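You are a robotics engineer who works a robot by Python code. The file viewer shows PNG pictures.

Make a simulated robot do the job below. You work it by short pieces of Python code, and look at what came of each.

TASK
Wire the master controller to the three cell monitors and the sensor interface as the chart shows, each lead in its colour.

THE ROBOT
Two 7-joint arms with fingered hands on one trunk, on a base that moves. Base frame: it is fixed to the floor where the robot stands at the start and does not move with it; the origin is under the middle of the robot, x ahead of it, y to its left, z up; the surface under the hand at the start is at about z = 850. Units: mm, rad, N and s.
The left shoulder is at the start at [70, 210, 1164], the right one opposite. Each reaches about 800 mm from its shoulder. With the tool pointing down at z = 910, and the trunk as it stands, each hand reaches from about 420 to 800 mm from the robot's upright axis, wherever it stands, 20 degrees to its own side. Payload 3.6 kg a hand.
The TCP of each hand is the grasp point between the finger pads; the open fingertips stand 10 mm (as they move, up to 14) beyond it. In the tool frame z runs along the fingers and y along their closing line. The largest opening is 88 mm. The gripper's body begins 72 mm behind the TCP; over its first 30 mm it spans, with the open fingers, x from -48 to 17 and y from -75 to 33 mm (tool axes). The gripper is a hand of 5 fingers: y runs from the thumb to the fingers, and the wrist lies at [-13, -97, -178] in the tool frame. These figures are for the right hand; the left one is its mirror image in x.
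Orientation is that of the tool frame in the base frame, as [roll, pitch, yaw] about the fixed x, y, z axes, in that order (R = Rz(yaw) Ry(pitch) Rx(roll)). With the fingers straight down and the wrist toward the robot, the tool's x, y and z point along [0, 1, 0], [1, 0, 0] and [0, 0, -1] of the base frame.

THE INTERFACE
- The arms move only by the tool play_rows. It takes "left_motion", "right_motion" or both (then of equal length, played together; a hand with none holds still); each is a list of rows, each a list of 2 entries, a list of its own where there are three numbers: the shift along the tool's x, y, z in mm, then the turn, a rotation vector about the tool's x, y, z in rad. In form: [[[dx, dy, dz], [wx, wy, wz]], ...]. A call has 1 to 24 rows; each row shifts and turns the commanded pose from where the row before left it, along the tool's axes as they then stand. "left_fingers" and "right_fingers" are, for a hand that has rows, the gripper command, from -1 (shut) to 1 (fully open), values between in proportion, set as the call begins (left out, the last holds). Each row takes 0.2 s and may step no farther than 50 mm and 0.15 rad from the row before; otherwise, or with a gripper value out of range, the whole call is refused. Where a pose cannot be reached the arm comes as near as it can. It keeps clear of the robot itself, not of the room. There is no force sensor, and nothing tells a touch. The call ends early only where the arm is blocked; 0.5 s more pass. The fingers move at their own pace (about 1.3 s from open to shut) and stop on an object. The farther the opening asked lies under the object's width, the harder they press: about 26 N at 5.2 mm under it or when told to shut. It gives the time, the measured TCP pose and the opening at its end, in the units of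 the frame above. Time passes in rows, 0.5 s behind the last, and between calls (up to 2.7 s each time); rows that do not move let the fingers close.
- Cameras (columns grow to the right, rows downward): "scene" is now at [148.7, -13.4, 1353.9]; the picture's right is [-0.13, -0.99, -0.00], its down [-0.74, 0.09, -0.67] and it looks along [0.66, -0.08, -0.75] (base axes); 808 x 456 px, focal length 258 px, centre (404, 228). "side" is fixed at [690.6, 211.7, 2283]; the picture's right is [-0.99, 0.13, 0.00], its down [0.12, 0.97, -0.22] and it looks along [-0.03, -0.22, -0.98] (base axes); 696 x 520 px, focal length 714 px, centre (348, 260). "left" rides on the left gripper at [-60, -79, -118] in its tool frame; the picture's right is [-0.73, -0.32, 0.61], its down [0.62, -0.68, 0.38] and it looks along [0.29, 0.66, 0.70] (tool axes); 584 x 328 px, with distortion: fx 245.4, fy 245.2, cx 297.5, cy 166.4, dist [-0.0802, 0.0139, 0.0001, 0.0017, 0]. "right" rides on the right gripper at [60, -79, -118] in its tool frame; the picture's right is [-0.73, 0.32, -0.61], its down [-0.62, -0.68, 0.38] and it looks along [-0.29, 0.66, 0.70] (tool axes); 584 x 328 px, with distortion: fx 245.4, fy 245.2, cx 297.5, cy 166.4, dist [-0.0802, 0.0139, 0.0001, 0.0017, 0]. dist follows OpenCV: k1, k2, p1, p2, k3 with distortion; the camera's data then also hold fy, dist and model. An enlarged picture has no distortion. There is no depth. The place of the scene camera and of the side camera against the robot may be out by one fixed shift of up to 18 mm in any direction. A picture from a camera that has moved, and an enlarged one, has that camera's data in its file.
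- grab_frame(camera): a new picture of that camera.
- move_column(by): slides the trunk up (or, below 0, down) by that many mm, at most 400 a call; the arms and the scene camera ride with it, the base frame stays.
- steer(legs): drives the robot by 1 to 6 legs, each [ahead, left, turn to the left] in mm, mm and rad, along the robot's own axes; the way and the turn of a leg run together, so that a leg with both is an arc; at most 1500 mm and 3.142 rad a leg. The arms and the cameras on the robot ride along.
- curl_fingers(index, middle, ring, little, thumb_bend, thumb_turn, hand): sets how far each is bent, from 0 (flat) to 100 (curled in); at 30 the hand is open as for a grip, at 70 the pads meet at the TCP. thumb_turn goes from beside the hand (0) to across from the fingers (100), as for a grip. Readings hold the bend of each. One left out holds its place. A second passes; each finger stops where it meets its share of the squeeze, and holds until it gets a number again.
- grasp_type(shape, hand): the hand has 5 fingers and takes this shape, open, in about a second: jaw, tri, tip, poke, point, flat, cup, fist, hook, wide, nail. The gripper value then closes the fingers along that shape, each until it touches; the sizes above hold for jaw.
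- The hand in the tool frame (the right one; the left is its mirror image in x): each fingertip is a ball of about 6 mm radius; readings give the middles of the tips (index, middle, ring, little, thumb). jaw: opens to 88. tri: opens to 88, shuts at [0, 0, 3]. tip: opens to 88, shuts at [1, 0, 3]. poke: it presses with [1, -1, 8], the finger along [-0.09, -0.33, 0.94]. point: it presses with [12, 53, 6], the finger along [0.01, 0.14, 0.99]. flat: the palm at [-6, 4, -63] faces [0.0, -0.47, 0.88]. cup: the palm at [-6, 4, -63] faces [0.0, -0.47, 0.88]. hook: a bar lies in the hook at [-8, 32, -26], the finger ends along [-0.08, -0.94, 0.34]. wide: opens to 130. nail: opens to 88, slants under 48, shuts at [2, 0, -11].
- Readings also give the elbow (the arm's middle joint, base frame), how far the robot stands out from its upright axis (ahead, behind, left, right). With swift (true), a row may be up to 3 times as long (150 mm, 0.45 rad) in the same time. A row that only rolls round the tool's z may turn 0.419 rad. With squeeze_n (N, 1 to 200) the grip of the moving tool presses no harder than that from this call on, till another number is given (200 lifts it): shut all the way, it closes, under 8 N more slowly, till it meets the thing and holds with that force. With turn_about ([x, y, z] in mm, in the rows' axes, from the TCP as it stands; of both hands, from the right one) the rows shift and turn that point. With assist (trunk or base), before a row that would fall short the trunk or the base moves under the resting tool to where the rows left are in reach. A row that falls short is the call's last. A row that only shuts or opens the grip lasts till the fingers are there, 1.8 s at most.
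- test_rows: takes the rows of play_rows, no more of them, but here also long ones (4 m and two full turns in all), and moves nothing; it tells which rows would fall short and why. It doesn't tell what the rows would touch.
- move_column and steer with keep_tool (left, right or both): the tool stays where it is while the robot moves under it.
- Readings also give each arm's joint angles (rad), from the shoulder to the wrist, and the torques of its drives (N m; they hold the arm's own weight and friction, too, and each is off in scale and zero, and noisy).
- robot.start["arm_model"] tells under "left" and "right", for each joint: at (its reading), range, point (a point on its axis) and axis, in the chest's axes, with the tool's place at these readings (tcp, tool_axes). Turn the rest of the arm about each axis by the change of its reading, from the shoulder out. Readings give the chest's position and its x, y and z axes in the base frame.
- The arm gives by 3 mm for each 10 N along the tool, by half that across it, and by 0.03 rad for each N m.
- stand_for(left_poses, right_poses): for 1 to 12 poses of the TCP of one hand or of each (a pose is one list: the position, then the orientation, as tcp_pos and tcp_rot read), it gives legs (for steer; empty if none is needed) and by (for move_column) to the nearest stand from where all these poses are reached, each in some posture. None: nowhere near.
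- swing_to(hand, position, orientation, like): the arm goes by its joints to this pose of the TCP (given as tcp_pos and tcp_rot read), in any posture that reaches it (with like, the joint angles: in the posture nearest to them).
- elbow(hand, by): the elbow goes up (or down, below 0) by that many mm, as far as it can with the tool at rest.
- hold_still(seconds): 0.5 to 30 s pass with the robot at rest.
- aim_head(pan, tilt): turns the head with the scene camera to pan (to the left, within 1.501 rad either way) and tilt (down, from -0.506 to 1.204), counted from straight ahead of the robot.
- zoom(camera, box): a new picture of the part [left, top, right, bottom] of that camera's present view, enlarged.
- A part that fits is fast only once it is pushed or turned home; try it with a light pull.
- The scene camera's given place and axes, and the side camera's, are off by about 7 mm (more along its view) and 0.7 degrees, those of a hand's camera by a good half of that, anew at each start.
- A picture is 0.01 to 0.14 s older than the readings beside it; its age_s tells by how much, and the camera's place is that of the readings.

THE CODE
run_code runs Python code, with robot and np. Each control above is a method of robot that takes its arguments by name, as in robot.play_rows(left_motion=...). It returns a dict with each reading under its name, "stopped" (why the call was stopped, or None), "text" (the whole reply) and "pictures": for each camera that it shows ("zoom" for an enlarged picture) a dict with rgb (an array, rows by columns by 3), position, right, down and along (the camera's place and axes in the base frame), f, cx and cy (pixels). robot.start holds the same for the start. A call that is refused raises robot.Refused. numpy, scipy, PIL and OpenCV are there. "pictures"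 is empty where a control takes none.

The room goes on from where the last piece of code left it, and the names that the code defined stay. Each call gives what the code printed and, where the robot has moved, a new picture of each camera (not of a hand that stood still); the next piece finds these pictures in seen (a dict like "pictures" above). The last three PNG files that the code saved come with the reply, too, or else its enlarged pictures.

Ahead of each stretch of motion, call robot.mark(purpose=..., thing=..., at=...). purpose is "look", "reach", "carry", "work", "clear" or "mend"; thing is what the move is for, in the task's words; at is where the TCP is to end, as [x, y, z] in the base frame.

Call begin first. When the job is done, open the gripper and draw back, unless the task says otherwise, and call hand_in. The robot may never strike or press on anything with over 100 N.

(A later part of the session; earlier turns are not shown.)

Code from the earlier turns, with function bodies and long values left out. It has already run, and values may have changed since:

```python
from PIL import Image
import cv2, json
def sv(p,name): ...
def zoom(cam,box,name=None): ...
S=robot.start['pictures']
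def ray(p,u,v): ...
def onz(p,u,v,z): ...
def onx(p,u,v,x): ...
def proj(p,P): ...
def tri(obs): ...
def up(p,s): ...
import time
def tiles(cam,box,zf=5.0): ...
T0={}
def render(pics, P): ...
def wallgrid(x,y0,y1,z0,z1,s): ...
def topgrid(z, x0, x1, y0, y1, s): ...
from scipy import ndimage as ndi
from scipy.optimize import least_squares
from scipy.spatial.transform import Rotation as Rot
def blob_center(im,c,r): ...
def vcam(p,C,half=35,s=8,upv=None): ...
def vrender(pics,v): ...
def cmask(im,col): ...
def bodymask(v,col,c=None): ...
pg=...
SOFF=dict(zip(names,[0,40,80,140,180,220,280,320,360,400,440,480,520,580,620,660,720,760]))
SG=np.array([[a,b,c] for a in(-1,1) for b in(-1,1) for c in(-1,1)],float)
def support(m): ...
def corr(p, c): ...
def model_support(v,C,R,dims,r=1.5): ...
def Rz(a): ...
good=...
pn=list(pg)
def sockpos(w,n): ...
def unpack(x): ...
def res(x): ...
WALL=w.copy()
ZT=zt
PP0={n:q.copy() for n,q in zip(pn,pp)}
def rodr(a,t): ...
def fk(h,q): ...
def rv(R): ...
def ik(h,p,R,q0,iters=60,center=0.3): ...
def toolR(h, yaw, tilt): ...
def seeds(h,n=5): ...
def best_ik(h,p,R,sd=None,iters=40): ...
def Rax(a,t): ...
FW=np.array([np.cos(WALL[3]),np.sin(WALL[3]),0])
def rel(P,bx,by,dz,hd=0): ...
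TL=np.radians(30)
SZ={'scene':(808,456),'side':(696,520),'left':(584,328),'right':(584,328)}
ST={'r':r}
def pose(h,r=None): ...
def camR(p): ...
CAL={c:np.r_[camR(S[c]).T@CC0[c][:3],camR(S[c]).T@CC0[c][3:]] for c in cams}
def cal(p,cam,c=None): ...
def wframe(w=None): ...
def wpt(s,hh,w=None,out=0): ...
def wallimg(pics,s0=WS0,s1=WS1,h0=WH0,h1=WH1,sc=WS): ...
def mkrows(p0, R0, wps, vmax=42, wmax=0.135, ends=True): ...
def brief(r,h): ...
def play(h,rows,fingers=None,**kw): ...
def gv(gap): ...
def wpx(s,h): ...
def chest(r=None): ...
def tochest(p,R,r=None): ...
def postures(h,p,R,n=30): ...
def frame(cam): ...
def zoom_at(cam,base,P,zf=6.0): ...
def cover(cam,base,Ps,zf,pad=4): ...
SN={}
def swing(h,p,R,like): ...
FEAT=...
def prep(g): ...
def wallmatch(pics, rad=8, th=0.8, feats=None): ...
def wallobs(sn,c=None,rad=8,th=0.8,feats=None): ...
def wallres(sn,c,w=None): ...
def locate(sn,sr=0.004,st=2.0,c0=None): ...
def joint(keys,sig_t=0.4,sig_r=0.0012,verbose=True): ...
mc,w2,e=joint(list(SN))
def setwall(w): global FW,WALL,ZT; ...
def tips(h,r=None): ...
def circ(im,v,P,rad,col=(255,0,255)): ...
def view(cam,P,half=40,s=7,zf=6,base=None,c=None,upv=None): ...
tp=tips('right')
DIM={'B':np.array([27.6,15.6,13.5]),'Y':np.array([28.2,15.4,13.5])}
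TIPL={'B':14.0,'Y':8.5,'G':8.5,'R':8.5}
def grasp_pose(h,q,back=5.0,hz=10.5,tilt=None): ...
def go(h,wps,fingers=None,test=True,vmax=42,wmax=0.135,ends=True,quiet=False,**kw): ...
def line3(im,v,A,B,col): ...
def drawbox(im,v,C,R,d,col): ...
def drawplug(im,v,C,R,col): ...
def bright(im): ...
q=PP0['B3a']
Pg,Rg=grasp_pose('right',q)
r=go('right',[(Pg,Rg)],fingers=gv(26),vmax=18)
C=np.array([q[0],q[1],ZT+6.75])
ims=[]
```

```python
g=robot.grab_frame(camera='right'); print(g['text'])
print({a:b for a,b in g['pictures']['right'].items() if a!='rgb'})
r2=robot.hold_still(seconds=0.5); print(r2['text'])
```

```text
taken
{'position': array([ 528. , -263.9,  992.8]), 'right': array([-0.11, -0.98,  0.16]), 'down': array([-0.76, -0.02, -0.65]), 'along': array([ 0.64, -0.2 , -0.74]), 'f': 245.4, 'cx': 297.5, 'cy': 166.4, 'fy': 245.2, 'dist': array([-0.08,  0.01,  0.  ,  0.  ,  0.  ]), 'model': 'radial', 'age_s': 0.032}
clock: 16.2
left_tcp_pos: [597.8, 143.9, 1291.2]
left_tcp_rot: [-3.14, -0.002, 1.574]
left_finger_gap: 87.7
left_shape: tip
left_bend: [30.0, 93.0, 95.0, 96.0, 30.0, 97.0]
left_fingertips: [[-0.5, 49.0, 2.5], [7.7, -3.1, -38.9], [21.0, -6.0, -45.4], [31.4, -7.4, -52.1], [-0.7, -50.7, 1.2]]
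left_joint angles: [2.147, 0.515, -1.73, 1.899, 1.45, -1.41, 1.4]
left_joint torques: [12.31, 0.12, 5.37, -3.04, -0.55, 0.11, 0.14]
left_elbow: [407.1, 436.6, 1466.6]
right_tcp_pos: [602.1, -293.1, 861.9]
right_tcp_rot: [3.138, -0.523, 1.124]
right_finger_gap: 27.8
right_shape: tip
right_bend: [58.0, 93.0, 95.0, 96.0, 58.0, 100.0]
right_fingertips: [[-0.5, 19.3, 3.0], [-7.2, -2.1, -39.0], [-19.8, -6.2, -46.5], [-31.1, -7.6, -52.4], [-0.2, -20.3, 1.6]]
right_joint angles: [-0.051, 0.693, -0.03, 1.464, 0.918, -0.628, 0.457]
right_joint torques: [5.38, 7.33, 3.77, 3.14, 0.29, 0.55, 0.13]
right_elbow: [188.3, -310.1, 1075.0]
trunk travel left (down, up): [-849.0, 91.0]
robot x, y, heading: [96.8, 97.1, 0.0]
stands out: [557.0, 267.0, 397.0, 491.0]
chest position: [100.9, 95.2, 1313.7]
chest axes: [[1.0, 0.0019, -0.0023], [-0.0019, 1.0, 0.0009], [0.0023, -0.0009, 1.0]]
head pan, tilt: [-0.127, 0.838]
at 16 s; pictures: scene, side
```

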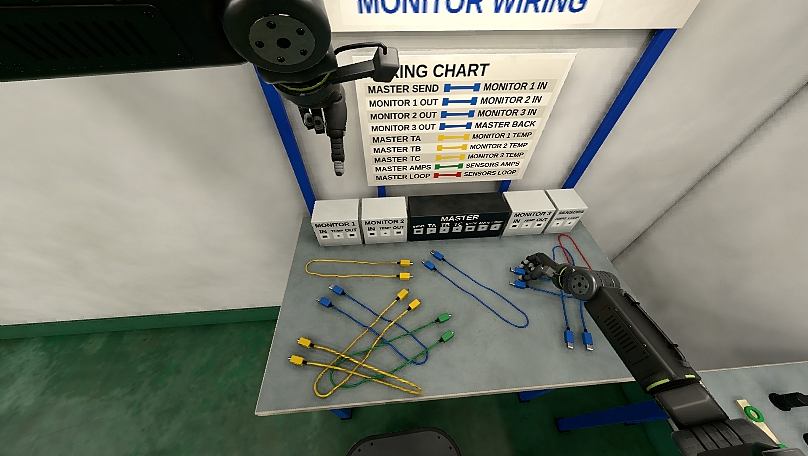

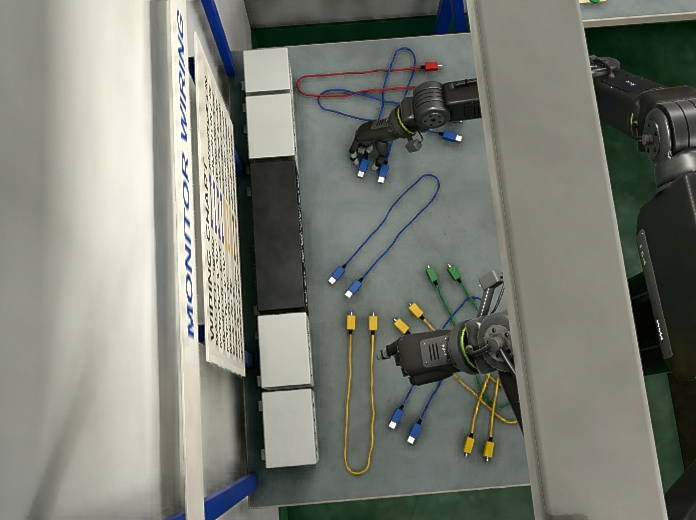

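```python
CMD={}
def apply_rows(p,R,rows):
    for d,w in rows: p=p+R@np.array(d); R=R@Rot.from_rotvec(w).as_matrix()
    return p,R
def go(h,wps,fingers=None,test=True,vmax=42,wmax=0.135,ends=True,quiet=False,fromcmd=True,**kw):
    p0,R0=CMD[h] if (fromcmd and h in CMD) else pose(h)
    rows=mkrows(p0,R0,wps,vmax,wmax,ends)
    if test:
        t=robot.test_rows(**{h+'_motion':rows[:24]})
        ok='every row is in reach' in t['text']
        if test=='only' or not ok:
            print(len(rows),t['text'])
            if test=='only': return ok
            raise RuntimeError('not in reach')
    r=play(h,rows,fingers,**kw); p,R=pose(h)
    CMD[h]=apply_rows(*CMD.get(h,(p0,R0)),rows)
    if not quiet: brief(r,h)
    for l in r['text'].split('\n'):
        if 'reach' in l or 'block' in l: print('!!',l); CMD.pop(h,None)
    print('  err',p-wps[-1][0],np.degrees(rv(R@wps[-1][1].T)),len(rows),'rows')
    return r
def grip(h,val,n=1,**kw):
    r=robot.play_rows(**{h+'_motion':[[[0,0,0],[0,0,0]]]*n,h+'_fingers':float(val)},**kw); ST['r']=r
    print('gap',r[h+'_finger_gap'],'tips',r[h+'_fingertips'][0],r[h+'_fingertips'][4],'pos',r[h+'_tcp_pos'],r['stopped']); return r
ST['r']=r2
CMD['right']=(Pg-np.array([2.12,-1.73,-1.0]),Rot.from_rotvec(-np.radians([0.18,0.06,0.03])).as_matrix()@Rg)
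go('right',[(Pg,Rg)])
grip('right',-1)
ims=[]
v=view('right',C,38,7,2.5); im=bright(v['rgb']); drawplug(im,v,C,Rz(q[2]),'B'); ims.append(im)
robot.mark(purpose='carry',thing='blue lead to MONITOR 3 OUT',at=(sockpos(WALL,'M3OUT')-FW*19).tolist())
go('right',[(Pg+[0,0,45],Rg)],vmax=20)
C2=C+pose('right')[0]-Pg
for cam,zf in [('right',2.5),('scene',6),('side',6)]:
    v=view(cam,C2,38,7,zf); im=bright(v['rgb']); drawplug(im,v,C2,Rz(q[2]),'B'); ims.append(im)
Image.fromarray(np.vstack([np.hstack(ims[:2]),np.hstack(ims[2:])])).save('a.png')
```

```text
right pos [604.9, -293.6, 860.8] gap 27.8 q [-0.04, 0.691, -0.035, 1.45, 0.927, -0.625, 0.449] stopped None base [96.8, 97.1, 0.0] chest [101.0, 95.2, 1313.7]
  err [-0.16  0.69 -0.15] [-0.11 -0.15  0.19] 1 rows
gap 10.9 tips [0.3, 11.1, 2.8] [0.5, -11.3, 1.5] pos [604.9, -293.4, 860.8] None
right pos [602.7, -295.0, 905.0] gap 10.9 q [-0.079, 0.744, 0.028, 1.597, 0.89, -0.728, 0.557] stopped None base [96.8, 97.1, 0.0] chest [100.8, 95.1, 1313.7]
  err [-2.36 -0.71 -0.95] [-0.23 -0.14  0.16] 3 rows
at 20 s; pictures: scene, right, side, a.png
```

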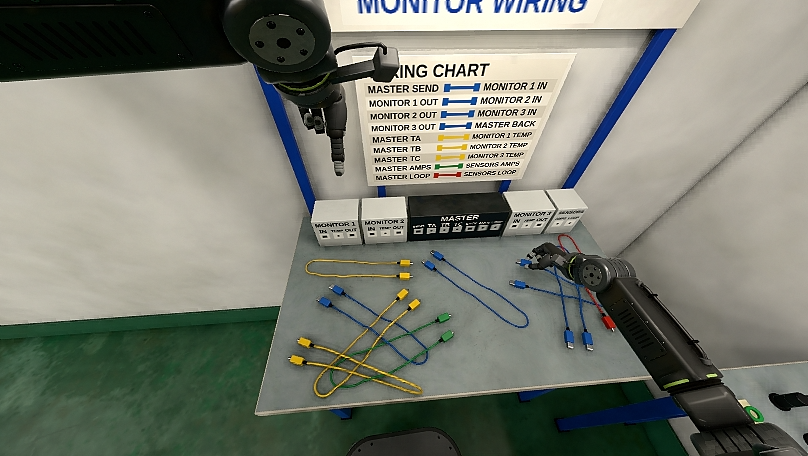

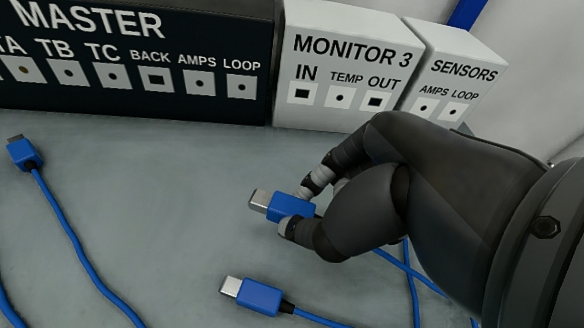

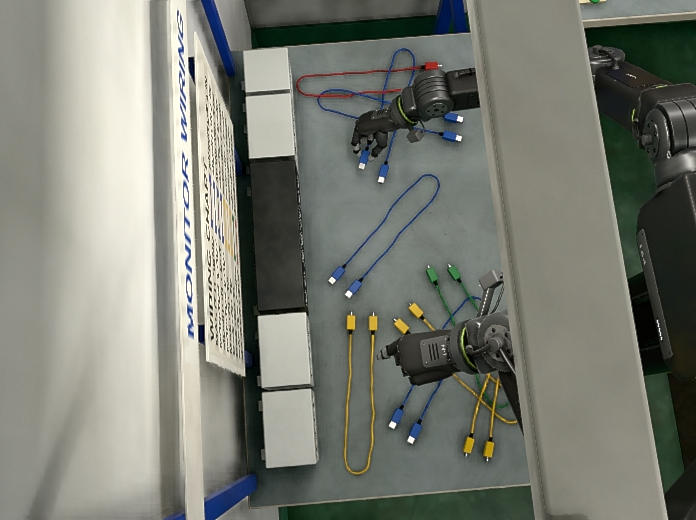

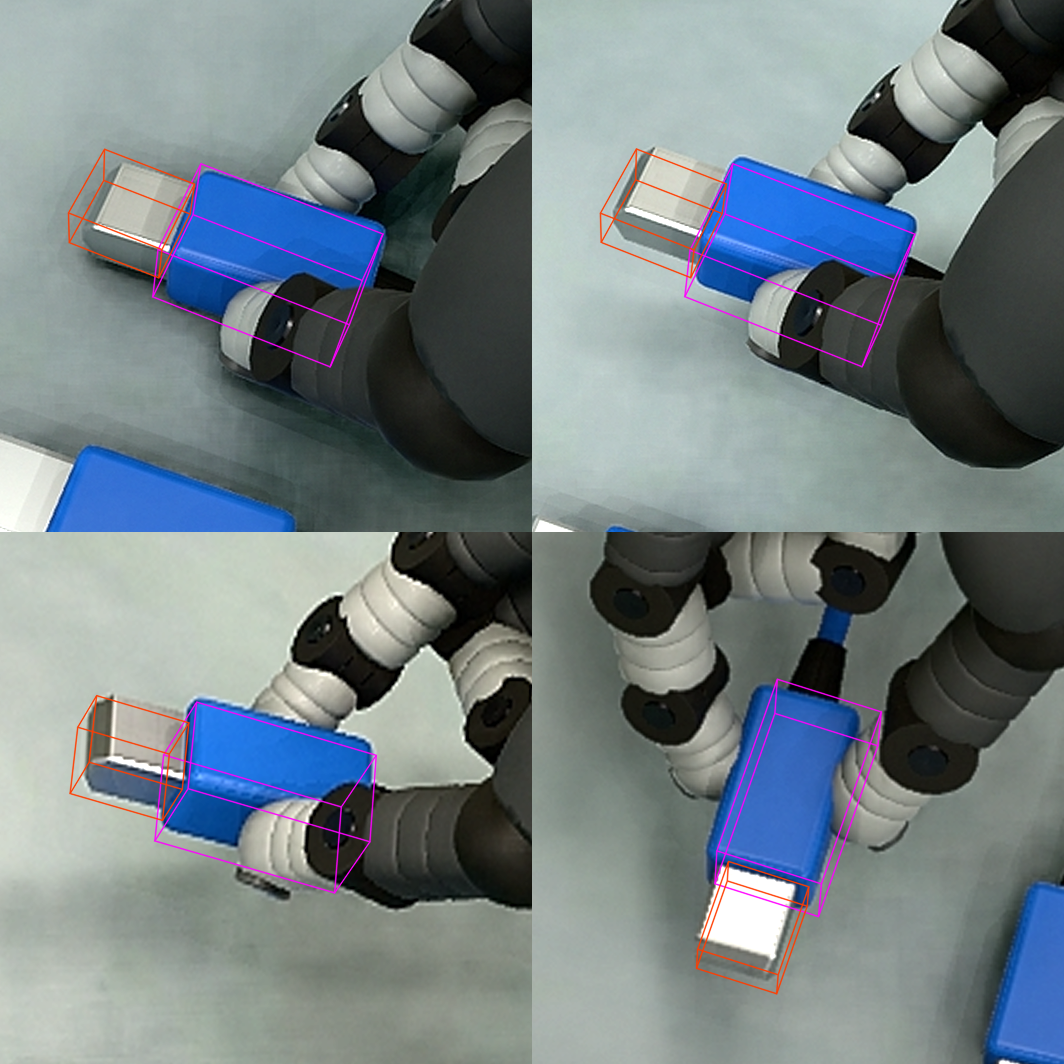

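```python
def submask(v,col,C=None):
    c=None if C is None else proj(v,C)
    return bodymask(v,col,c)
def fitplug(views,col,C0,R0,mode='free',dims=None,prior=(4.0,0.25),verbose=True,rad=1.5):
    d=DIM[col] if dims is None else dims; obs=[]
    for v in views:
        m=submask(v,col,C0)
        if m is None or m.sum()<40*v['s']**2: 
            if verbose: print('  no mask',v.get('cam'))
            continue
        v['mask']=m; obs.append((v,support(m)))
    def get(x):
        if mode=='table': return np.array([C0[0]+x[0],C0[1]+x[1],ZT+d[2]/2]),Rz(x[2]*0.05)@R0
        return C0+x[:3],R0@Rot.from_rotvec(x[3:]*0.05).as_matrix()
    def raw(x):
        C,R=get(x); return [(model_support(v,C,R,d,rad)-su)/v['s'] for v,su in obs]
    def f(x,sc):
        out=[]
        for (v,su),e in zip(obs,raw(x)):
            sg=0.12 if v.get('cam') in('left','right') else 0.2
            k=np.where(e>0,sc,sc*2.5)
            out.append(np.sign(e)*k*np.sqrt(np.log1p((e/k)**2))/sg)
        if mode=='table': out.append(x/np.array([30,30,20]))
        else: out.append(np.r_[x[:3]/prior[0],x[3:]*0.05/prior[1]]*3)
        return np.concatenate(out)
    x=np.zeros(3 if mode=='table' else 6)
    for sc in (2,0.6,0.25): x=least_squares(f,x,args=(sc,)).x
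    C,R=get(x)
    if verbose: print('  fit res',[(v.get('cam'),round(float(np.median(e)),2),round(float(np.median(abs(e))),2)) for (v,_),e in zip(obs,raw(x))])
    return C,R
def ypr(R): return np.degrees(Rot.from_matrix(R).as_euler('ZYX'))
def sheet(views,plugs,name='a.png',extra=None,ncol=3):
    ims=[]
    for v in views:
        im=bright(v['rgb'])
        for C,R,col in plugs: drawplug(im,v,C,R,col)
        if extra: extra(im,v)
        ims.append(cv2.resize(im,(600,600),interpolation=cv2.INTER_AREA) if im.shape[0]!=600 else im)
    while len(ims)%ncol and len(ims)>ncol: ims.append(np.zeros_like(ims[0]))
    Image.fromarray(np.vstack([np.hstack(ims[i:i+ncol]) for i in range(0,len(ims),ncol)])).save(name)
vs=[view(cam,C2,30,10,zf) for cam,zf in [('right',3),('scene',6),('side',6)]]
for sub in (vs,vs[:1],vs[1:]):
    Cf,Rf=fitplug(sub,'B',C2,Rz(q[2])); p,R=pose('right'); print(Cf,ypr(Rf),'in tool',R.T@(Cf-p))
Cf,Rf=fitplug(vs,'B',C2,Rz(q[2]))
qb=PP0['B3b']; Cb=np.array([qb[0],qb[1],ZT+6.75])
vb=[view(cam,Cb,30,10,zf) for cam,zf in [('right',3),('scene',6),('side',6)]]
Cb2,Rb2=fitplug(vb,'B',Cb,Rz(qb[2])); print(Cb,Cb2,ypr(Rb2),np.degrees(qb[2]))
sheet(vs+vb,[(Cf,Rf,'B'),(Cb2,Rb2,'B')])
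```

```text
fit res [('right', 0.01, 0.23), ('scene', 0.4, 0.62), ('side', 0.64, 0.69)]
[ 607.26 -291.53  902.01] [69.55 -2.19 -7.04] in tool [2.93 2.59 5.15]
  fit res [('right', 0.05, 0.15)]
[ 607.01 -291.56  902.71] [73.26 -8.47 -7.85] in tool [3.16 2.38 4.46]
  fit res [('scene', 0.22, 0.29), ('side', 0.24, 0.25)]
[ 607.02 -291.15  901.41] [66.19  0.95 -0.1 ] in tool [2.84 2.21 5.78]
  fit res [('right', 0.01, 0.23), ('scene', 0.4, 0.62), ('side', 0.64, 0.69)]
  fit res [('right', -0.07, 0.08), ('scene', -0.05, 0.22), ('side', 0.54, 0.54)]
[ 567.37 -272.73  857.2 ] [ 567.87 -272.98  856.67] [67.17  0.87  1.45] 67.02414489306277
at 20 s; pictures: a.png
```

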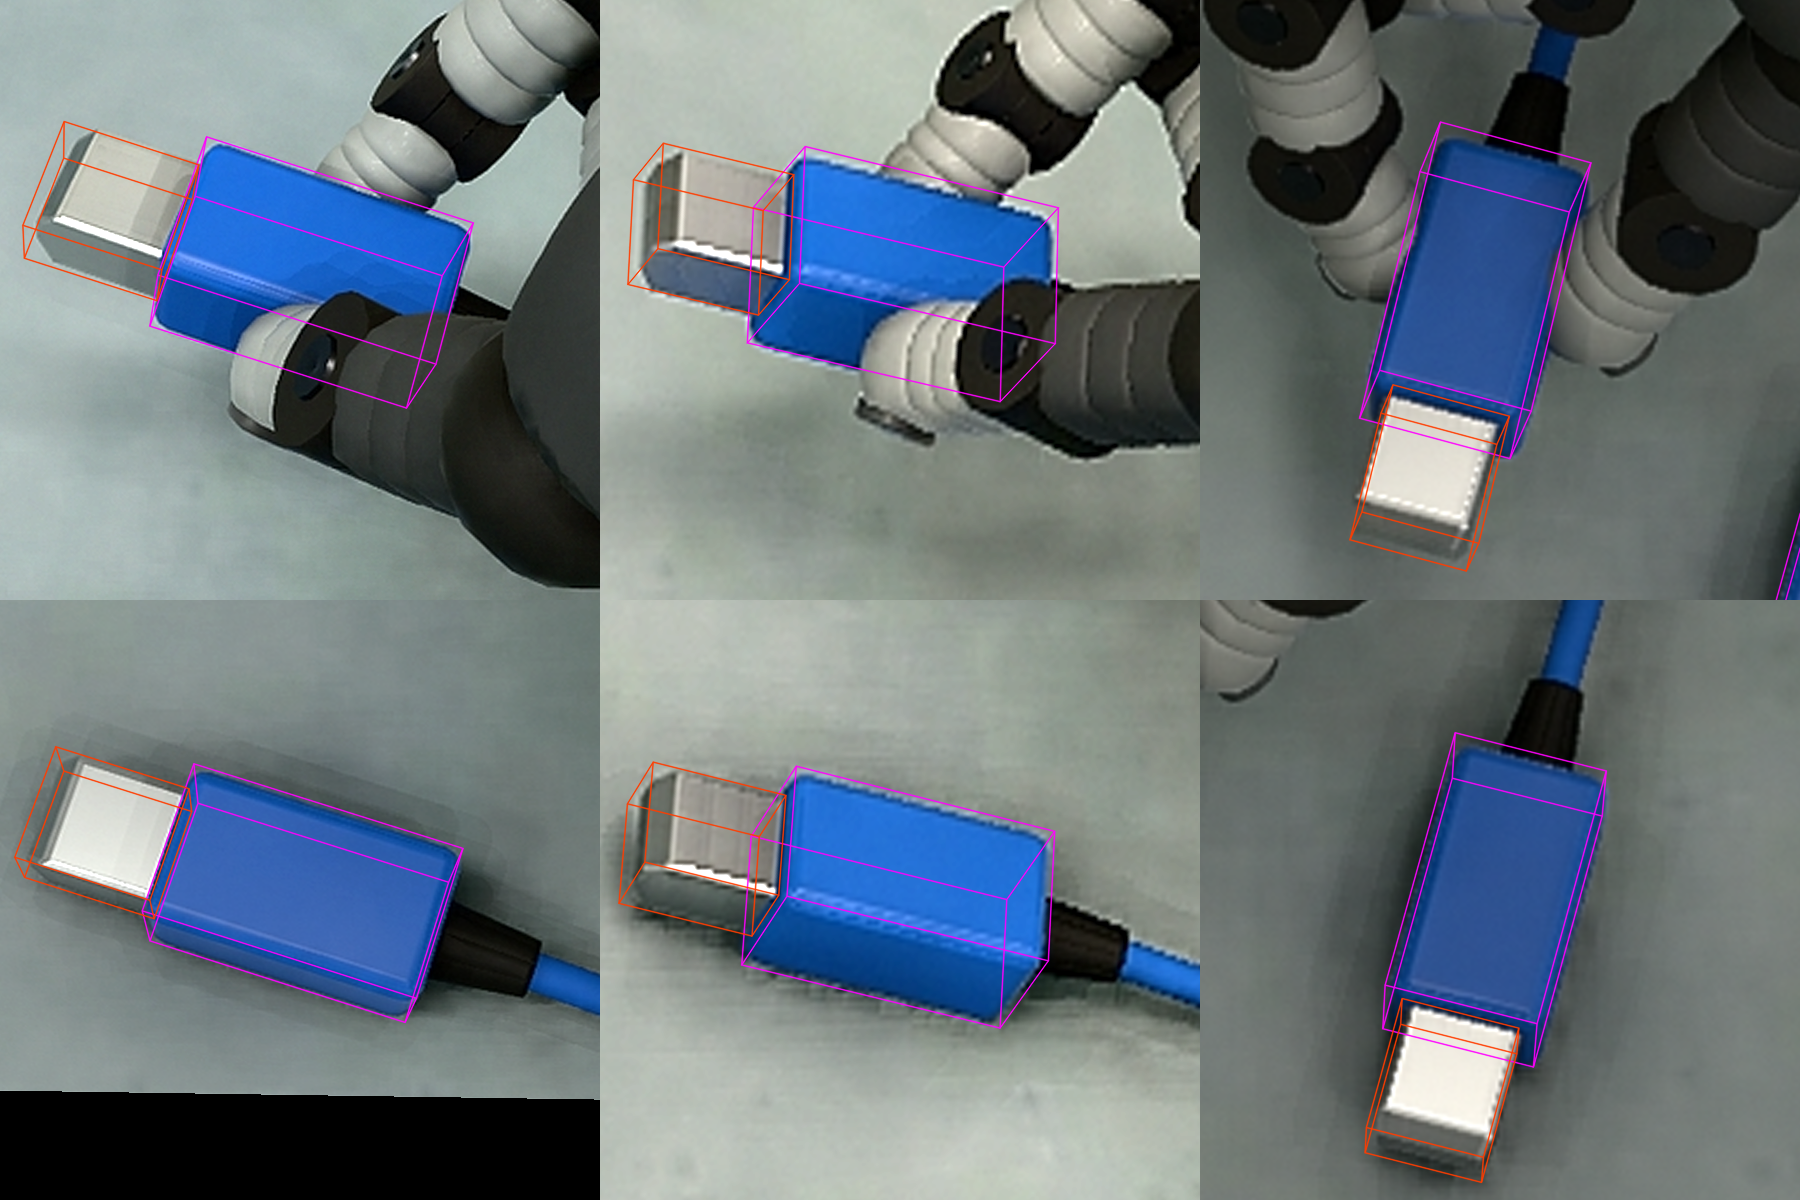

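```python
from scipy.spatial import ConvexHull
def chroma(im,col,sg=1.0):
    im=cv2.GaussianBlur(im.astype(np.float32),(0,0),sg); R,G,B=im[...,0],im[...,1],im[...,2]
    if col=='B': return B-R, (B-R)/(B+R+20)>0.24
    if col=='Y': return (R+G)/2-B, (np.minimum(R,G*1.2)-B)/(R+B+20)>0.3
    if col=='G': return G-R, (G-R)/(G+R+20)>0.16
    if col=='R': return R-G, (R-G)/(R+G+20)>0.28
def outline(v,col,C=None,R=None):
    s=v['s']; c,ok=chroma(v['rgb'],col,s*0.1)
    el=lambda mm: cv2.getStructuringElement(cv2.MORPH_ELLIPSE,(int(mm*s)|1,int(mm*s)|1))
    ok=ok&(c>12)
    if R is not None:
        hull=cv2.convexHull(proj(v,C+(SG*(DIM[col]/2+v.get('margin',5)))@R.T).astype(np.int32)); roi=np.zeros(ok.shape,np.uint8); cv2.fillConvexPoly(roi,hull,1); ok&=roi>0
    core=cv2.morphologyEx(ok.astype(np.uint8),cv2.MORPH_OPEN,el(5.5))
    lab,n=ndi.label(core)
    if n==0: return None
    cc_=(v['n']/2,v['n']/2) if C is None else proj(v,C)
    cs=np.array(ndi.center_of_mass(core,lab,range(1,n+1)))[:,::-1]
    core=(lab==np.argmin(np.linalg.norm(cs-cc_,axis=1))+1).astype(np.uint8)
    near=cv2.dilate(core,el(3.0))>0
    px=v.get('px',0.3)
    inner=cv2.erode((ok&near).astype(np.uint8),el(max(0.7,2.2*px)))>0
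    if inner.sum()<10: return None
    idx=ndi.distance_transform_edt(~inner,return_distances=False,return_indices=True)
    ref=cv2.GaussianBlur(c,(0,0),1.0)[idx[0],idx[1]]
    m=((c>0.5*ref)&near&(cv2.dilate(ok.astype(np.uint8),el(0.9))>0))|inner
    m=cv2.morphologyEx(m.astype(np.uint8),cv2.MORPH_OPEN,el(1.0))
    cs,_=cv2.findContours(m,cv2.RETR_EXTERNAL,cv2.CHAIN_APPROX_NONE); P=max(cs,key=len)[:,0].astype(float)+0.5
    eq=ConvexHull(P).equations; dd=(P@eq[:,:2].T+eq[:,2]).max(1)
    P=P[dd>-max(0.22,0.7*px)*s]; v['mask']=m>0
    return P[::max(1,int(s*0.35))]
def sdist(v,P,C,R,d,rad):
    uv=proj(v,C+(SG*(np.array(d)/2-rad))@R.T); H=uv[ConvexHull(uv).vertices]; A=H;B=np.roll(H,-1,0); E=B-A
    t=np.clip(((P[:,None]-A)*E).sum(2)/(E*E).sum(1),0,1); D=np.linalg.norm(P[:,None]-A-t[...,None]*E,axis=2).min(1)
    ins=((E[:,0]*(P[:,None,1]-A[:,1])-E[:,1]*(P[:,None,0]-A[:,0]))>0).all(1)
    sc=v['f']/np.linalg.norm(C-v['position'])
    return (np.where(ins,-D,D)+0.45)/sc-rad
_view=view
def view(cam,P,half=30,s=10,zf=None,base=None,c=None,upv=None):
    zf=zf or (3 if cam in('left','right') else 6)
    v=_view(cam,P,half,s,zf,base,c,upv); v['px']=np.linalg.norm(P-v['position'])/v['tiles'][0]['f']; return v
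for v in vs+vb: v['px']=np.linalg.norm(Cb-v['position'])/v['tiles'][0]['f']; print(v['px'])
ob=[(v,outline(v,'B',Cb)) for v in vb]
def f(x):
    C=Cb+np.r_[x[:2],0]; R=Rz(qb[2]+x[2]*0.05); out=[]
    for i,(v,P) in enumerate(ob):
        out.append((sdist(v,P+x[10+2*i:12+2*i]*10,C,R,x[3:6],x[6])-x[7+i])/(0.07 if i==0 else 0.15))
    return np.r_[np.concatenate(out),x[7]/0.01,x[8:10]/0.2,x[10:]/0.5]
s_=least_squares(f,np.r_[0,0,0,DIM['B'],1.5,np.zeros(9)],loss='soft_l1'); print(s_.x)
ims=[]
for v in vs+vb:
    P=outline(v,'B'); im=bright(v['rgb'])
    for p_ in P: cv2.circle(im,(int(p_[0]),int(p_[1])),1,(255,0,255),-1)
    ims.append(im)
Image.fromarray(np.vstack([np.hstack(ims[:3]),np.hstack(ims[3:])])).save('a.png')
```

```text
0.2572393067965806
0.5169710936828261
0.35162735845597703
0.2723822777333199
0.5171047038382005
0.3514878921557565
[-0.37 -0.86  0.09 28.28 16.08 14.4   2.32 -0.   -0.    0.06  0.59  0.7   1.25  0.38  0.62 -1.4 ]
at 20 s; pictures: a.png
```

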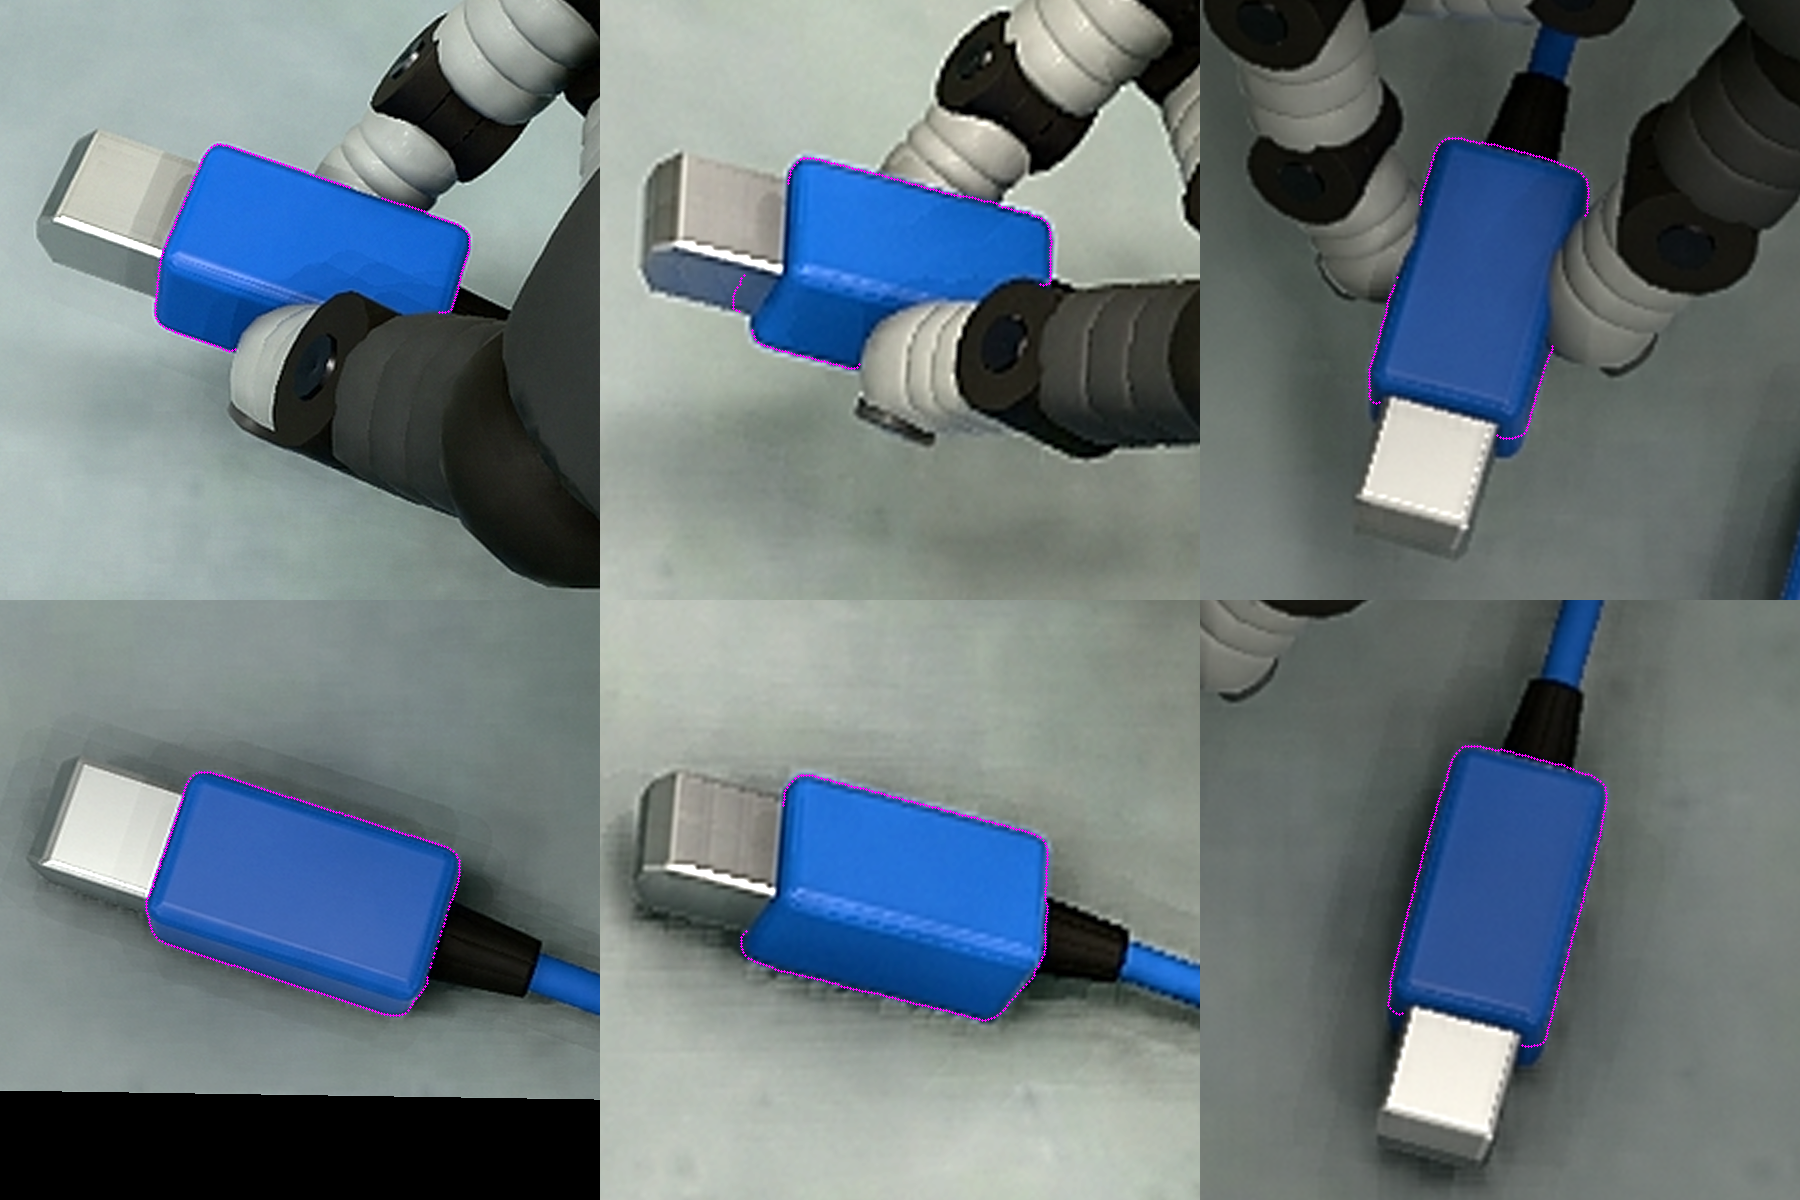

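```python
for k in 'BYGR': DIM[k]=np.array([28.,16.,14.])
RAD=2.0
SN['d0']=dict(cam='side',base=S['side'],t=T0['side'],r=robot.start)
use={'s0':list(pg),'d0':good['side'],'l0':good['left']+['Gb'],'r0':good['right'],'s1':list(pg),'l1':['Y1a','Y1b','Y2a','Y2b','B2a','B2b','B1a','B1b'],'r1':['B2a','B3b'],'r2':['B2a','B3b']}
def toCam(v,p):
    M=camR(p); return {k:M.T@v[k] for k in('right','down','along')}
OB=[]
for k,ns in use.items():
    sn=SN[k]; c=sn.get('c',CAL[sn['cam']]) if k!='d0' else CAL['side']
    if k!='d0': wallobs(sn); c,_=locate(sn)
    pics=[cal(p,sn['cam'],c) for p in sn['t']]
    for n in ns:
        q_=PP0[n]; C=np.array([q_[0],q_[1],ZT+7]); v=vrender(pics,vcam(pics[0],C,26,8)); v['px']=np.linalg.norm(C-v['position'])/pics[0]['f']
        P=outline(v,n[0],C,Rz(q_[2]))
        if P is None: continue
        e=sdist(v,P,C,Rz(q_[2]),DIM['B'],RAD)
        OB.append((k,n,toCam(v,pics[0]),{a:v[a] for a in('f','cx','cy','s','px')},P[::3]))
print(len(OB))
keys=list(use); cs=['right','left','scene','side']
def up2(x): return {c:x[6*i:6*i+6] for i,c in enumerate(cs)},x[24:28],x[28],x[29:37],x[37:37+6*len(keys)].reshape(-1,6),x[37+6*len(keys):].reshape(-1,3)
def f2(x,parts=False):
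    mc,w,zt,dd,e,pp=up2(x); r=[]; cp={}
    for c in cs:
        sr,st={'scene':(0.009,10),'side':(0.02,30)}.get(c,(0.005,2.5)); r.append(mc[c]/np.array([sr]*3+[st]*3))
    for k,ee in zip(keys,e):
        sn=SN[k]; r.append(ee/np.array([0.0012]*3+[0.4]*3)); cp[k]=cal(sn['t'][0],sn['cam'],mc[sn['cam']]+ee)
        if k!='d0': r.append(wallres(sn,mc[sn['cam']]+ee,w)/0.12)
    pr={}
    for k,n,ax,mm,P in OB:
        M=camR(cp[k]); v=dict(mm,position=cp[k]['position'],**{a:M@ax[a] for a in ax}); q_=pp[pn.index(n)]; d=dd[:3] if n[0]=='B' else dd[3:6]
        ee=sdist(v,P,np.array([q_[0],q_[1],zt+d[2]/2]),Rz(q_[2]),d,dd[6])-dd[7]*mm['px']; r.append(ee/0.3); pr.setdefault(k,[]).append(ee)
    return pr if parts else np.concatenate(r)
x0=np.r_[np.concatenate([CAL[c] for c in cs]),WALL,ZT,28,16,14,28,16,14,2,0,np.zeros(6*len(keys)),np.array([PP0[n] for n in pn]).ravel()]
t=time.time(); s2=least_squares(f2,x0,x_scale='jac',loss='cauchy',max_nfev=15); print(time.time()-t)
mc,w,zt,dd,e,pp=up2(s2.x)
for c in cs: print(c,np.degrees(mc[c][:3]),mc[c][3:],'was',np.degrees(CAL[c][:3]),CAL[c][3:])
print(w,np.degrees(w[3]),WALL,zt,dd)
for k,ee in zip(keys,e): print(k,np.degrees(ee[:3]),ee[3:],np.median(abs(np.concatenate(f2(s2.x,True)[k]))).round(3))
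```

```text
83
61.2850296497345
right [-0.02  0.27 -0.02] [-3.31 -0.19 -0.31] was [-0.02  0.24 -0.03] [-3.15 -0.21 -0.33]
left [ 0.28  0.13 -0.12] [-0.92 -0.84 -0.28] was [ 0.28  0.13 -0.11] [-0.91 -0.8  -0.27]
scene [-0.52  0.37 -0.34] [-12.76  -1.38  10.95] was [-0.52  0.37 -0.33] [-12.73  -1.26  10.96]
side [-0.14  0.35  0.07] [-22.29  11.82   6.84] was [-0.14  0.34  0.07] [-22.36  11.87   6.88]
[752.75 -96.56 900.73  -0.05] -2.615181065660446 [752.63 -96.64 900.69  -0.05] 850.2828619314884 [28.04 16.09 14.21 28.21 16.11 14.37  2.23  0.04]
s0 [-0.   -0.   -0.01] [-0.08 -0.2   0.51] 0.118
d0 [0.   0.   0.01] [ 0.06 -0.05  0.02] 0.142
l0 [-0.01  0.02 -0.04] [ 0.22 -0.11  0.54] 0.065
r0 [-0.02  0.05  0.01] [-0.21  0.13  0.17] 0.094
s1 [-0.01  0.   -0.01] [ 0.04 -0.05 -0.43] 0.108
l1 [ 0.   -0.02  0.01] [-0.33  0.02 -0.43] 0.077
r1 [ 0.05 -0.05 -0.02] [ 0.52 -0.17  0.17] 0.073
r2 [ 0.04 -0.02  0.01] [-0.46 -0.06 -0.01] 0.057
at 20 s; pictures: none, as the robot has not moved
```

```python
CAL.update({k:v.copy() for k,v in mc.items()}); WALL=w.copy(); ZT=float(zt); FW=wframe()[2]; PP0={n:q_.copy() for n,q_ in zip(pn,pp)}
for k in 'BYGR': DIM[k]=np.array([28.05,16.1,14.2])
RAD=2.2
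def fitplug(views,col,C0,R0,mode='free',prior=(3.0,0.2),verbose=True,shift=0.25):
    d=DIM[col]; obs=[]
    for v in views:
        P=outline(v,col,C0,R0)
        if P is None or len(P)<25:
            v['P']=None
            if verbose: print('  no outline',v.get('cam'))
            continue
        v['P']=P; obs.append((v,P))
    n0=3 if mode=='table' else 6
    def get(x):
        if mode=='table': return np.array([C0[0]+x[0],C0[1]+x[1],ZT+d[2]/2]),Rz(x[2]*0.05)@R0
        return C0+x[:3],R0@Rot.from_rotvec(x[3:6]*0.05).as_matrix()
    def raw(x):
        C,R=get(x); return [sdist(v,P+x[n0+2*i:n0+2*i+2]*v['s'],C,R,d,RAD) for i,(v,P) in enumerate(obs)]
    def f(x,sc):
        out=[]
        for (v,P),e in zip(obs,raw(x)):
            sg=0.5*v['px']+0.1; k=sc*sg
            out.append(np.sign(e)*k*np.sqrt(np.log1p((e/k)**2))/sg)
        out.append(x[:3]/np.array([30,30,20]) if mode=='table' else np.r_[x[:3]/prior[0],x[3:6]*0.05/prior[1]])
        out.append(x[n0:]/shift)
        return np.concatenate(out)
    x=np.zeros(n0+2*len(obs))
    for sc in (10,2.5,0.8): x=least_squares(f,x,args=(sc,)).x
    C,R=get(x)
    if verbose: print('  fit',[(v.get('cam'),len(e),round(float(np.median(abs(e))),2)) for (v,_),e in zip(obs,raw(x))],'shifts',x[n0:])
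    return C,R
def pts(im,v):
    if v.get('P') is not None:
        for p_ in v['P']: cv2.circle(im,(int(p_[0]),int(p_[1])),1,(0,255,255),-1)
p,R=pose('right')
for sub in (vs[:1],vs[1:],vs):
    Cf,Rf=fitplug(sub,'B',C2,Rz(q[2]),shift=0.5); print(Cf,ypr(Rf),'in tool',R.T@(Cf-p))
sheet(vs,[(Cf,Rf,'B')],extra=pts)
HELD={'right':(R.T@(Cf-p),R.T@Rf,'B')}
def tcp_for(h,sock,gap,dy=0,dz=0,Rp=None):
    # TCP pose that puts the held plug's tip `gap` mm before the socket's face
    c,Rh,col=HELD[h]; Rp=Rz(WALL[3]) if Rp is None else Rp; Rt=Rp@Rh.T
    C=sockpos(WALL,sock)-Rp[:,0]*(gap+TIPL[col]+DIM[col][0]/2)+Rz(WALL[3])@np.array([0,dy,dz])
    return C-Rt@c,Rt
Ps,Rs=tcp_for('right','M3OUT',14); print(Ps)
mid=(p+Ps)/2+[-8,0,12]; Rm=R@Rot.from_rotvec(rv(R.T@Rs)*0.6).as_matrix()
go('right',[(mid,Rm),(Ps,Rs)],test='only')
```

```text
fit [('right', 190, 0.03)] shifts [-0.03  0.07]
[ 606.54 -291.55  902.74] [66.46  0.53 -1.  ] in tool [3.01 1.95 4.34]
  fit [('scene', 168, 0.07), ('side', 164, 0.08)] shifts [-0.14  0.27 -0.19 -0.19]
[ 607.05 -291.54  900.71] [66.73 -0.57  0.32] in tool [2.2  2.4  6.22]
  fit [('right', 190, 0.03), ('scene', 168, 0.09), ('side', 164, 0.08)] shifts [-0.57  0.13  0.2  -0.31  0.28 -0.39]
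[ 606.69 -291.05  902.4 ] [66.68 -0.04  0.16] in tool [3.29 1.87 4.9 ]
[ 691.98 -391.99  903.33]
11 every row is in reach
right fingertips at the last pose, as now bent (base frame): [[694.0, -402.0, 901.0], [662.0, -387.0, 942.0], [647.0, -384.0, 941.0], [637.0, -382.0, 939.0], [694.0, -381.0, 901.0]]
at 20 s; pictures: scene, side, a.png
```

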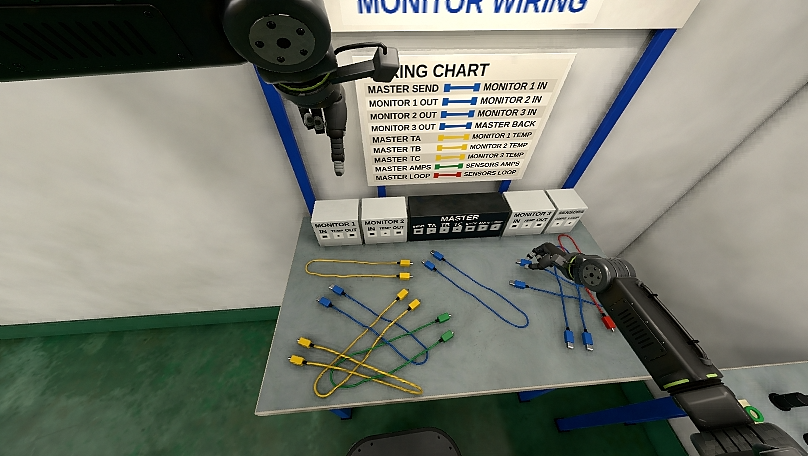

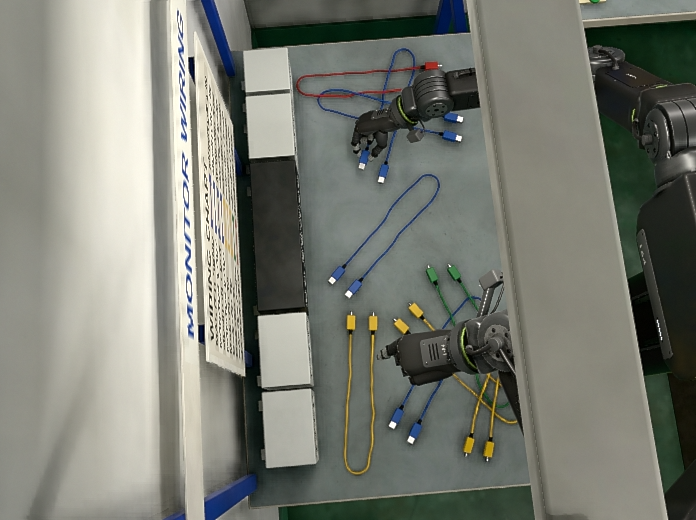

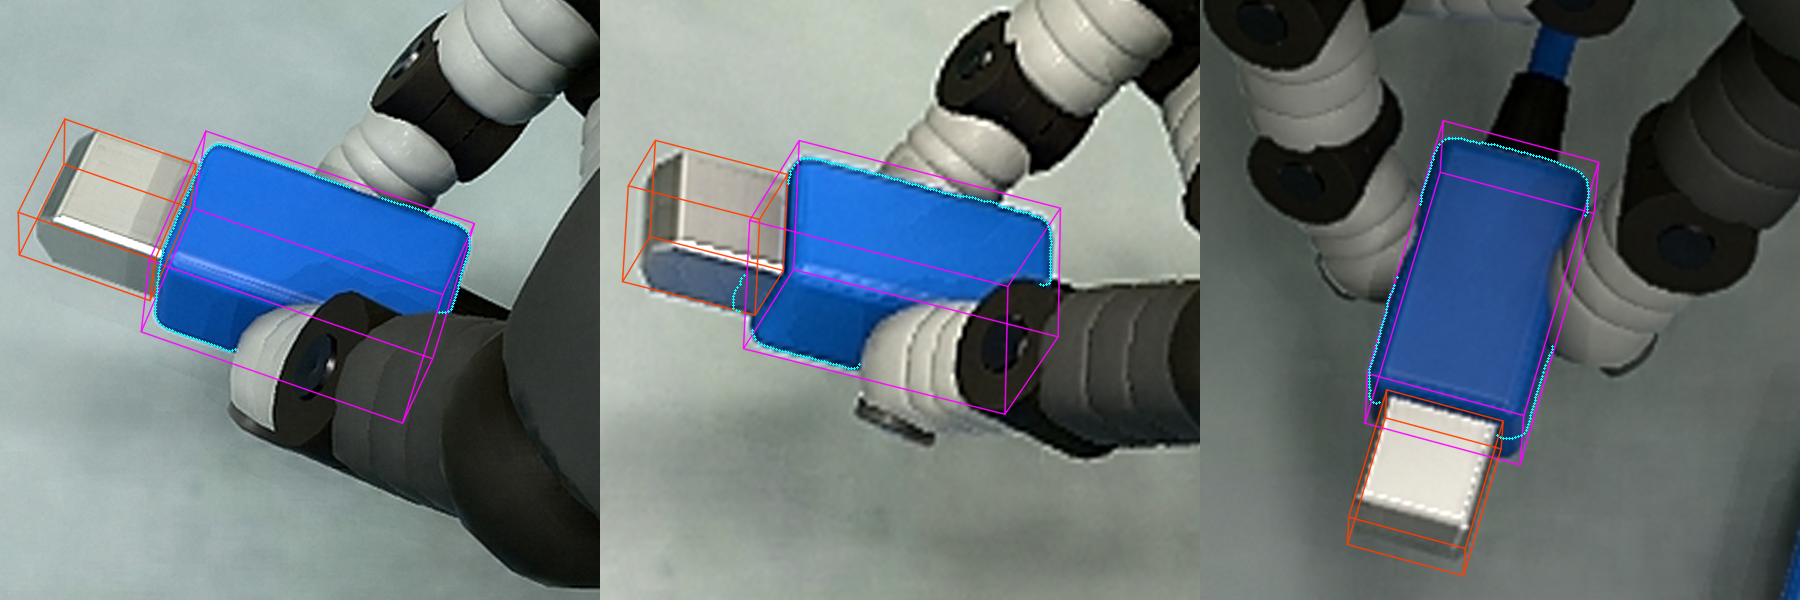

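```python
TIPL['B']=13.0
go('right',[(mid,Rm),(Ps,Rs)])
def locview(cam,P,sock,half=32,s=9,span=90,zf=None):
    # a view of P whose camera pose is refined against the wall near the socket
    base=frame(cam); c=None
    if cam!='side':
        s0=SOFF[sock]; hand=cam in('left','right')
        sp=span if hand else 170
        W,H=SZ[cam]; cand=[f for f in FEAT if abs(f[0]-s0)<=sp]
        if hand:
            t=cover(cam,base,[wpt(s0+a,b) for a in(-45,45) for b in(-18,35)]+[P],2.0,0)+[zoom(cam,[0,0,W,H])]
        else:
            t=cover(cam,base,[wpt(np.clip(s0+a,-20,780),b) for a in(-sp,sp) for b in(-18,62)],5,0)
        sn=dict(cam=cam,base=base,t=t,r=ST['r']); m=wallobs(sn,rad=6 if hand else 4,th=0.85,feats=cand)
        if len(m)>=2:
            c,e=locate(sn,0.0015,0.8); print('  ',cam,'wall feats',len(m),'rms',round(e,2),'corr',c[3:]-CAL[cam][3:],np.degrees(c[:3]-CAL[cam][:3]))
            SN[cam+'_%d'%len(SN)]=sn
        else: print('  ',cam,'no wall lock',len(m))
    v=view(cam,P,half,s,zf,base,c); return v
def heldpose(h):
    p,R=pose(h); c,Rh,col=HELD[h]; return p+R@c,R@Rh,col
def drawsock(sock,col):
    def f(im,v):
        pts(im,v); s0=SOFF[sock]
        if col=='B': P=[wpt(s0+a*6.6,b*5) for a,b in[(-1,-1),(1,-1),(1,1),(-1,1),(-1,-1)]]
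        else: P=[wpt(s0+3.5*np.cos(a),3.5*np.sin(a)) for a in np.linspace(0,2*np.pi,17)]
        for a,b in zip(P,P[1:]): line3(im,v,a,b,(0,255,0))
    return f
def relsock(C,R,col,sock):
    tip=C+R[:,0]*(DIM[col][0]/2+TIPL[col]); Rw=Rz(WALL[3])
    return Rw.T@(tip-sockpos(WALL,sock)),ypr(Rw.T@R)
def measure(h,sock,cams_=None,guess=None,update=True,name='a.png',prior=(3.0,0.2)):
    C0,R0,col=heldpose(h)
    if guess is not None: C0,R0=guess
    P=C0+R0[:,0]*10
    vs=[locview(cam,P,sock) for cam in (cams_ or [h,'scene','side'])]
    C1,R1=fitplug(vs[:1],col,C0,R0,prior=prior); print('  mono tip',*relsock(C1,R1,col,sock))
    C,R=fitplug(vs,col,C1,R1,prior=prior,shift=0.2); e,a=relsock(C,R,col,sock)
    p,Rt=pose(h); print('  TIP vs socket',e,'ypr',a,'| in tool',Rt.T@(C-p),'was',HELD[h][0],'turn in hand',np.degrees(rv(HELD[h][1].T@Rt.T@R)))
    if update: HELD[h]=(Rt.T@(C-p),Rt.T@R,col)
    sheet(vs,[(C,R,col)],name,extra=drawsock(sock,col)); LAST.update(vs=vs,C=C,R=R,e=e,a=a)
    return e,a
LAST={}
measure('right','M3OUT')
```

```text
right pos [692.1, -392.6, 903.9] gap 10.9 q [0.445, 0.253, 0.223, 1.155, -0.478, -1.089, 1.66] stopped None base [96.8, 97.2, 0.0] chest [101.9, 96.2, 1313.7]
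  err [ 0.12 -0.61  0.57] [0.23 0.18 0.29] 11 rows
   right wall feats 10 rms 0.09 corr [-0.05  0.72  0.33] [-0.1  -0.23  0.04]
   scene wall feats 9 rms 0.03 corr [-0.    0.05  0.01] [ 0.    0.01 -0.01]
  fit [('right', 112, 0.05)] shifts [ 0.01 -0.01]
  mono tip [-15.4    7.31  10.76] [-1.03 -0.93  0.02]
  no outline scene
  fit [('right', 112, 0.05), ('side', 186, 0.05)] shifts [-0.36  0.36  0.18 -0.48]
  TIP vs socket [-13.83   3.17   0.97] ypr [-0.09 -0.53 -1.68] | in tool [ 4.15 -1.95  5.17] was [3.29 1.87 4.9 ] turn in hand [-1.9  -0.71 -0.38]
at 23 s; pictures: scene, right, side, a.png
```

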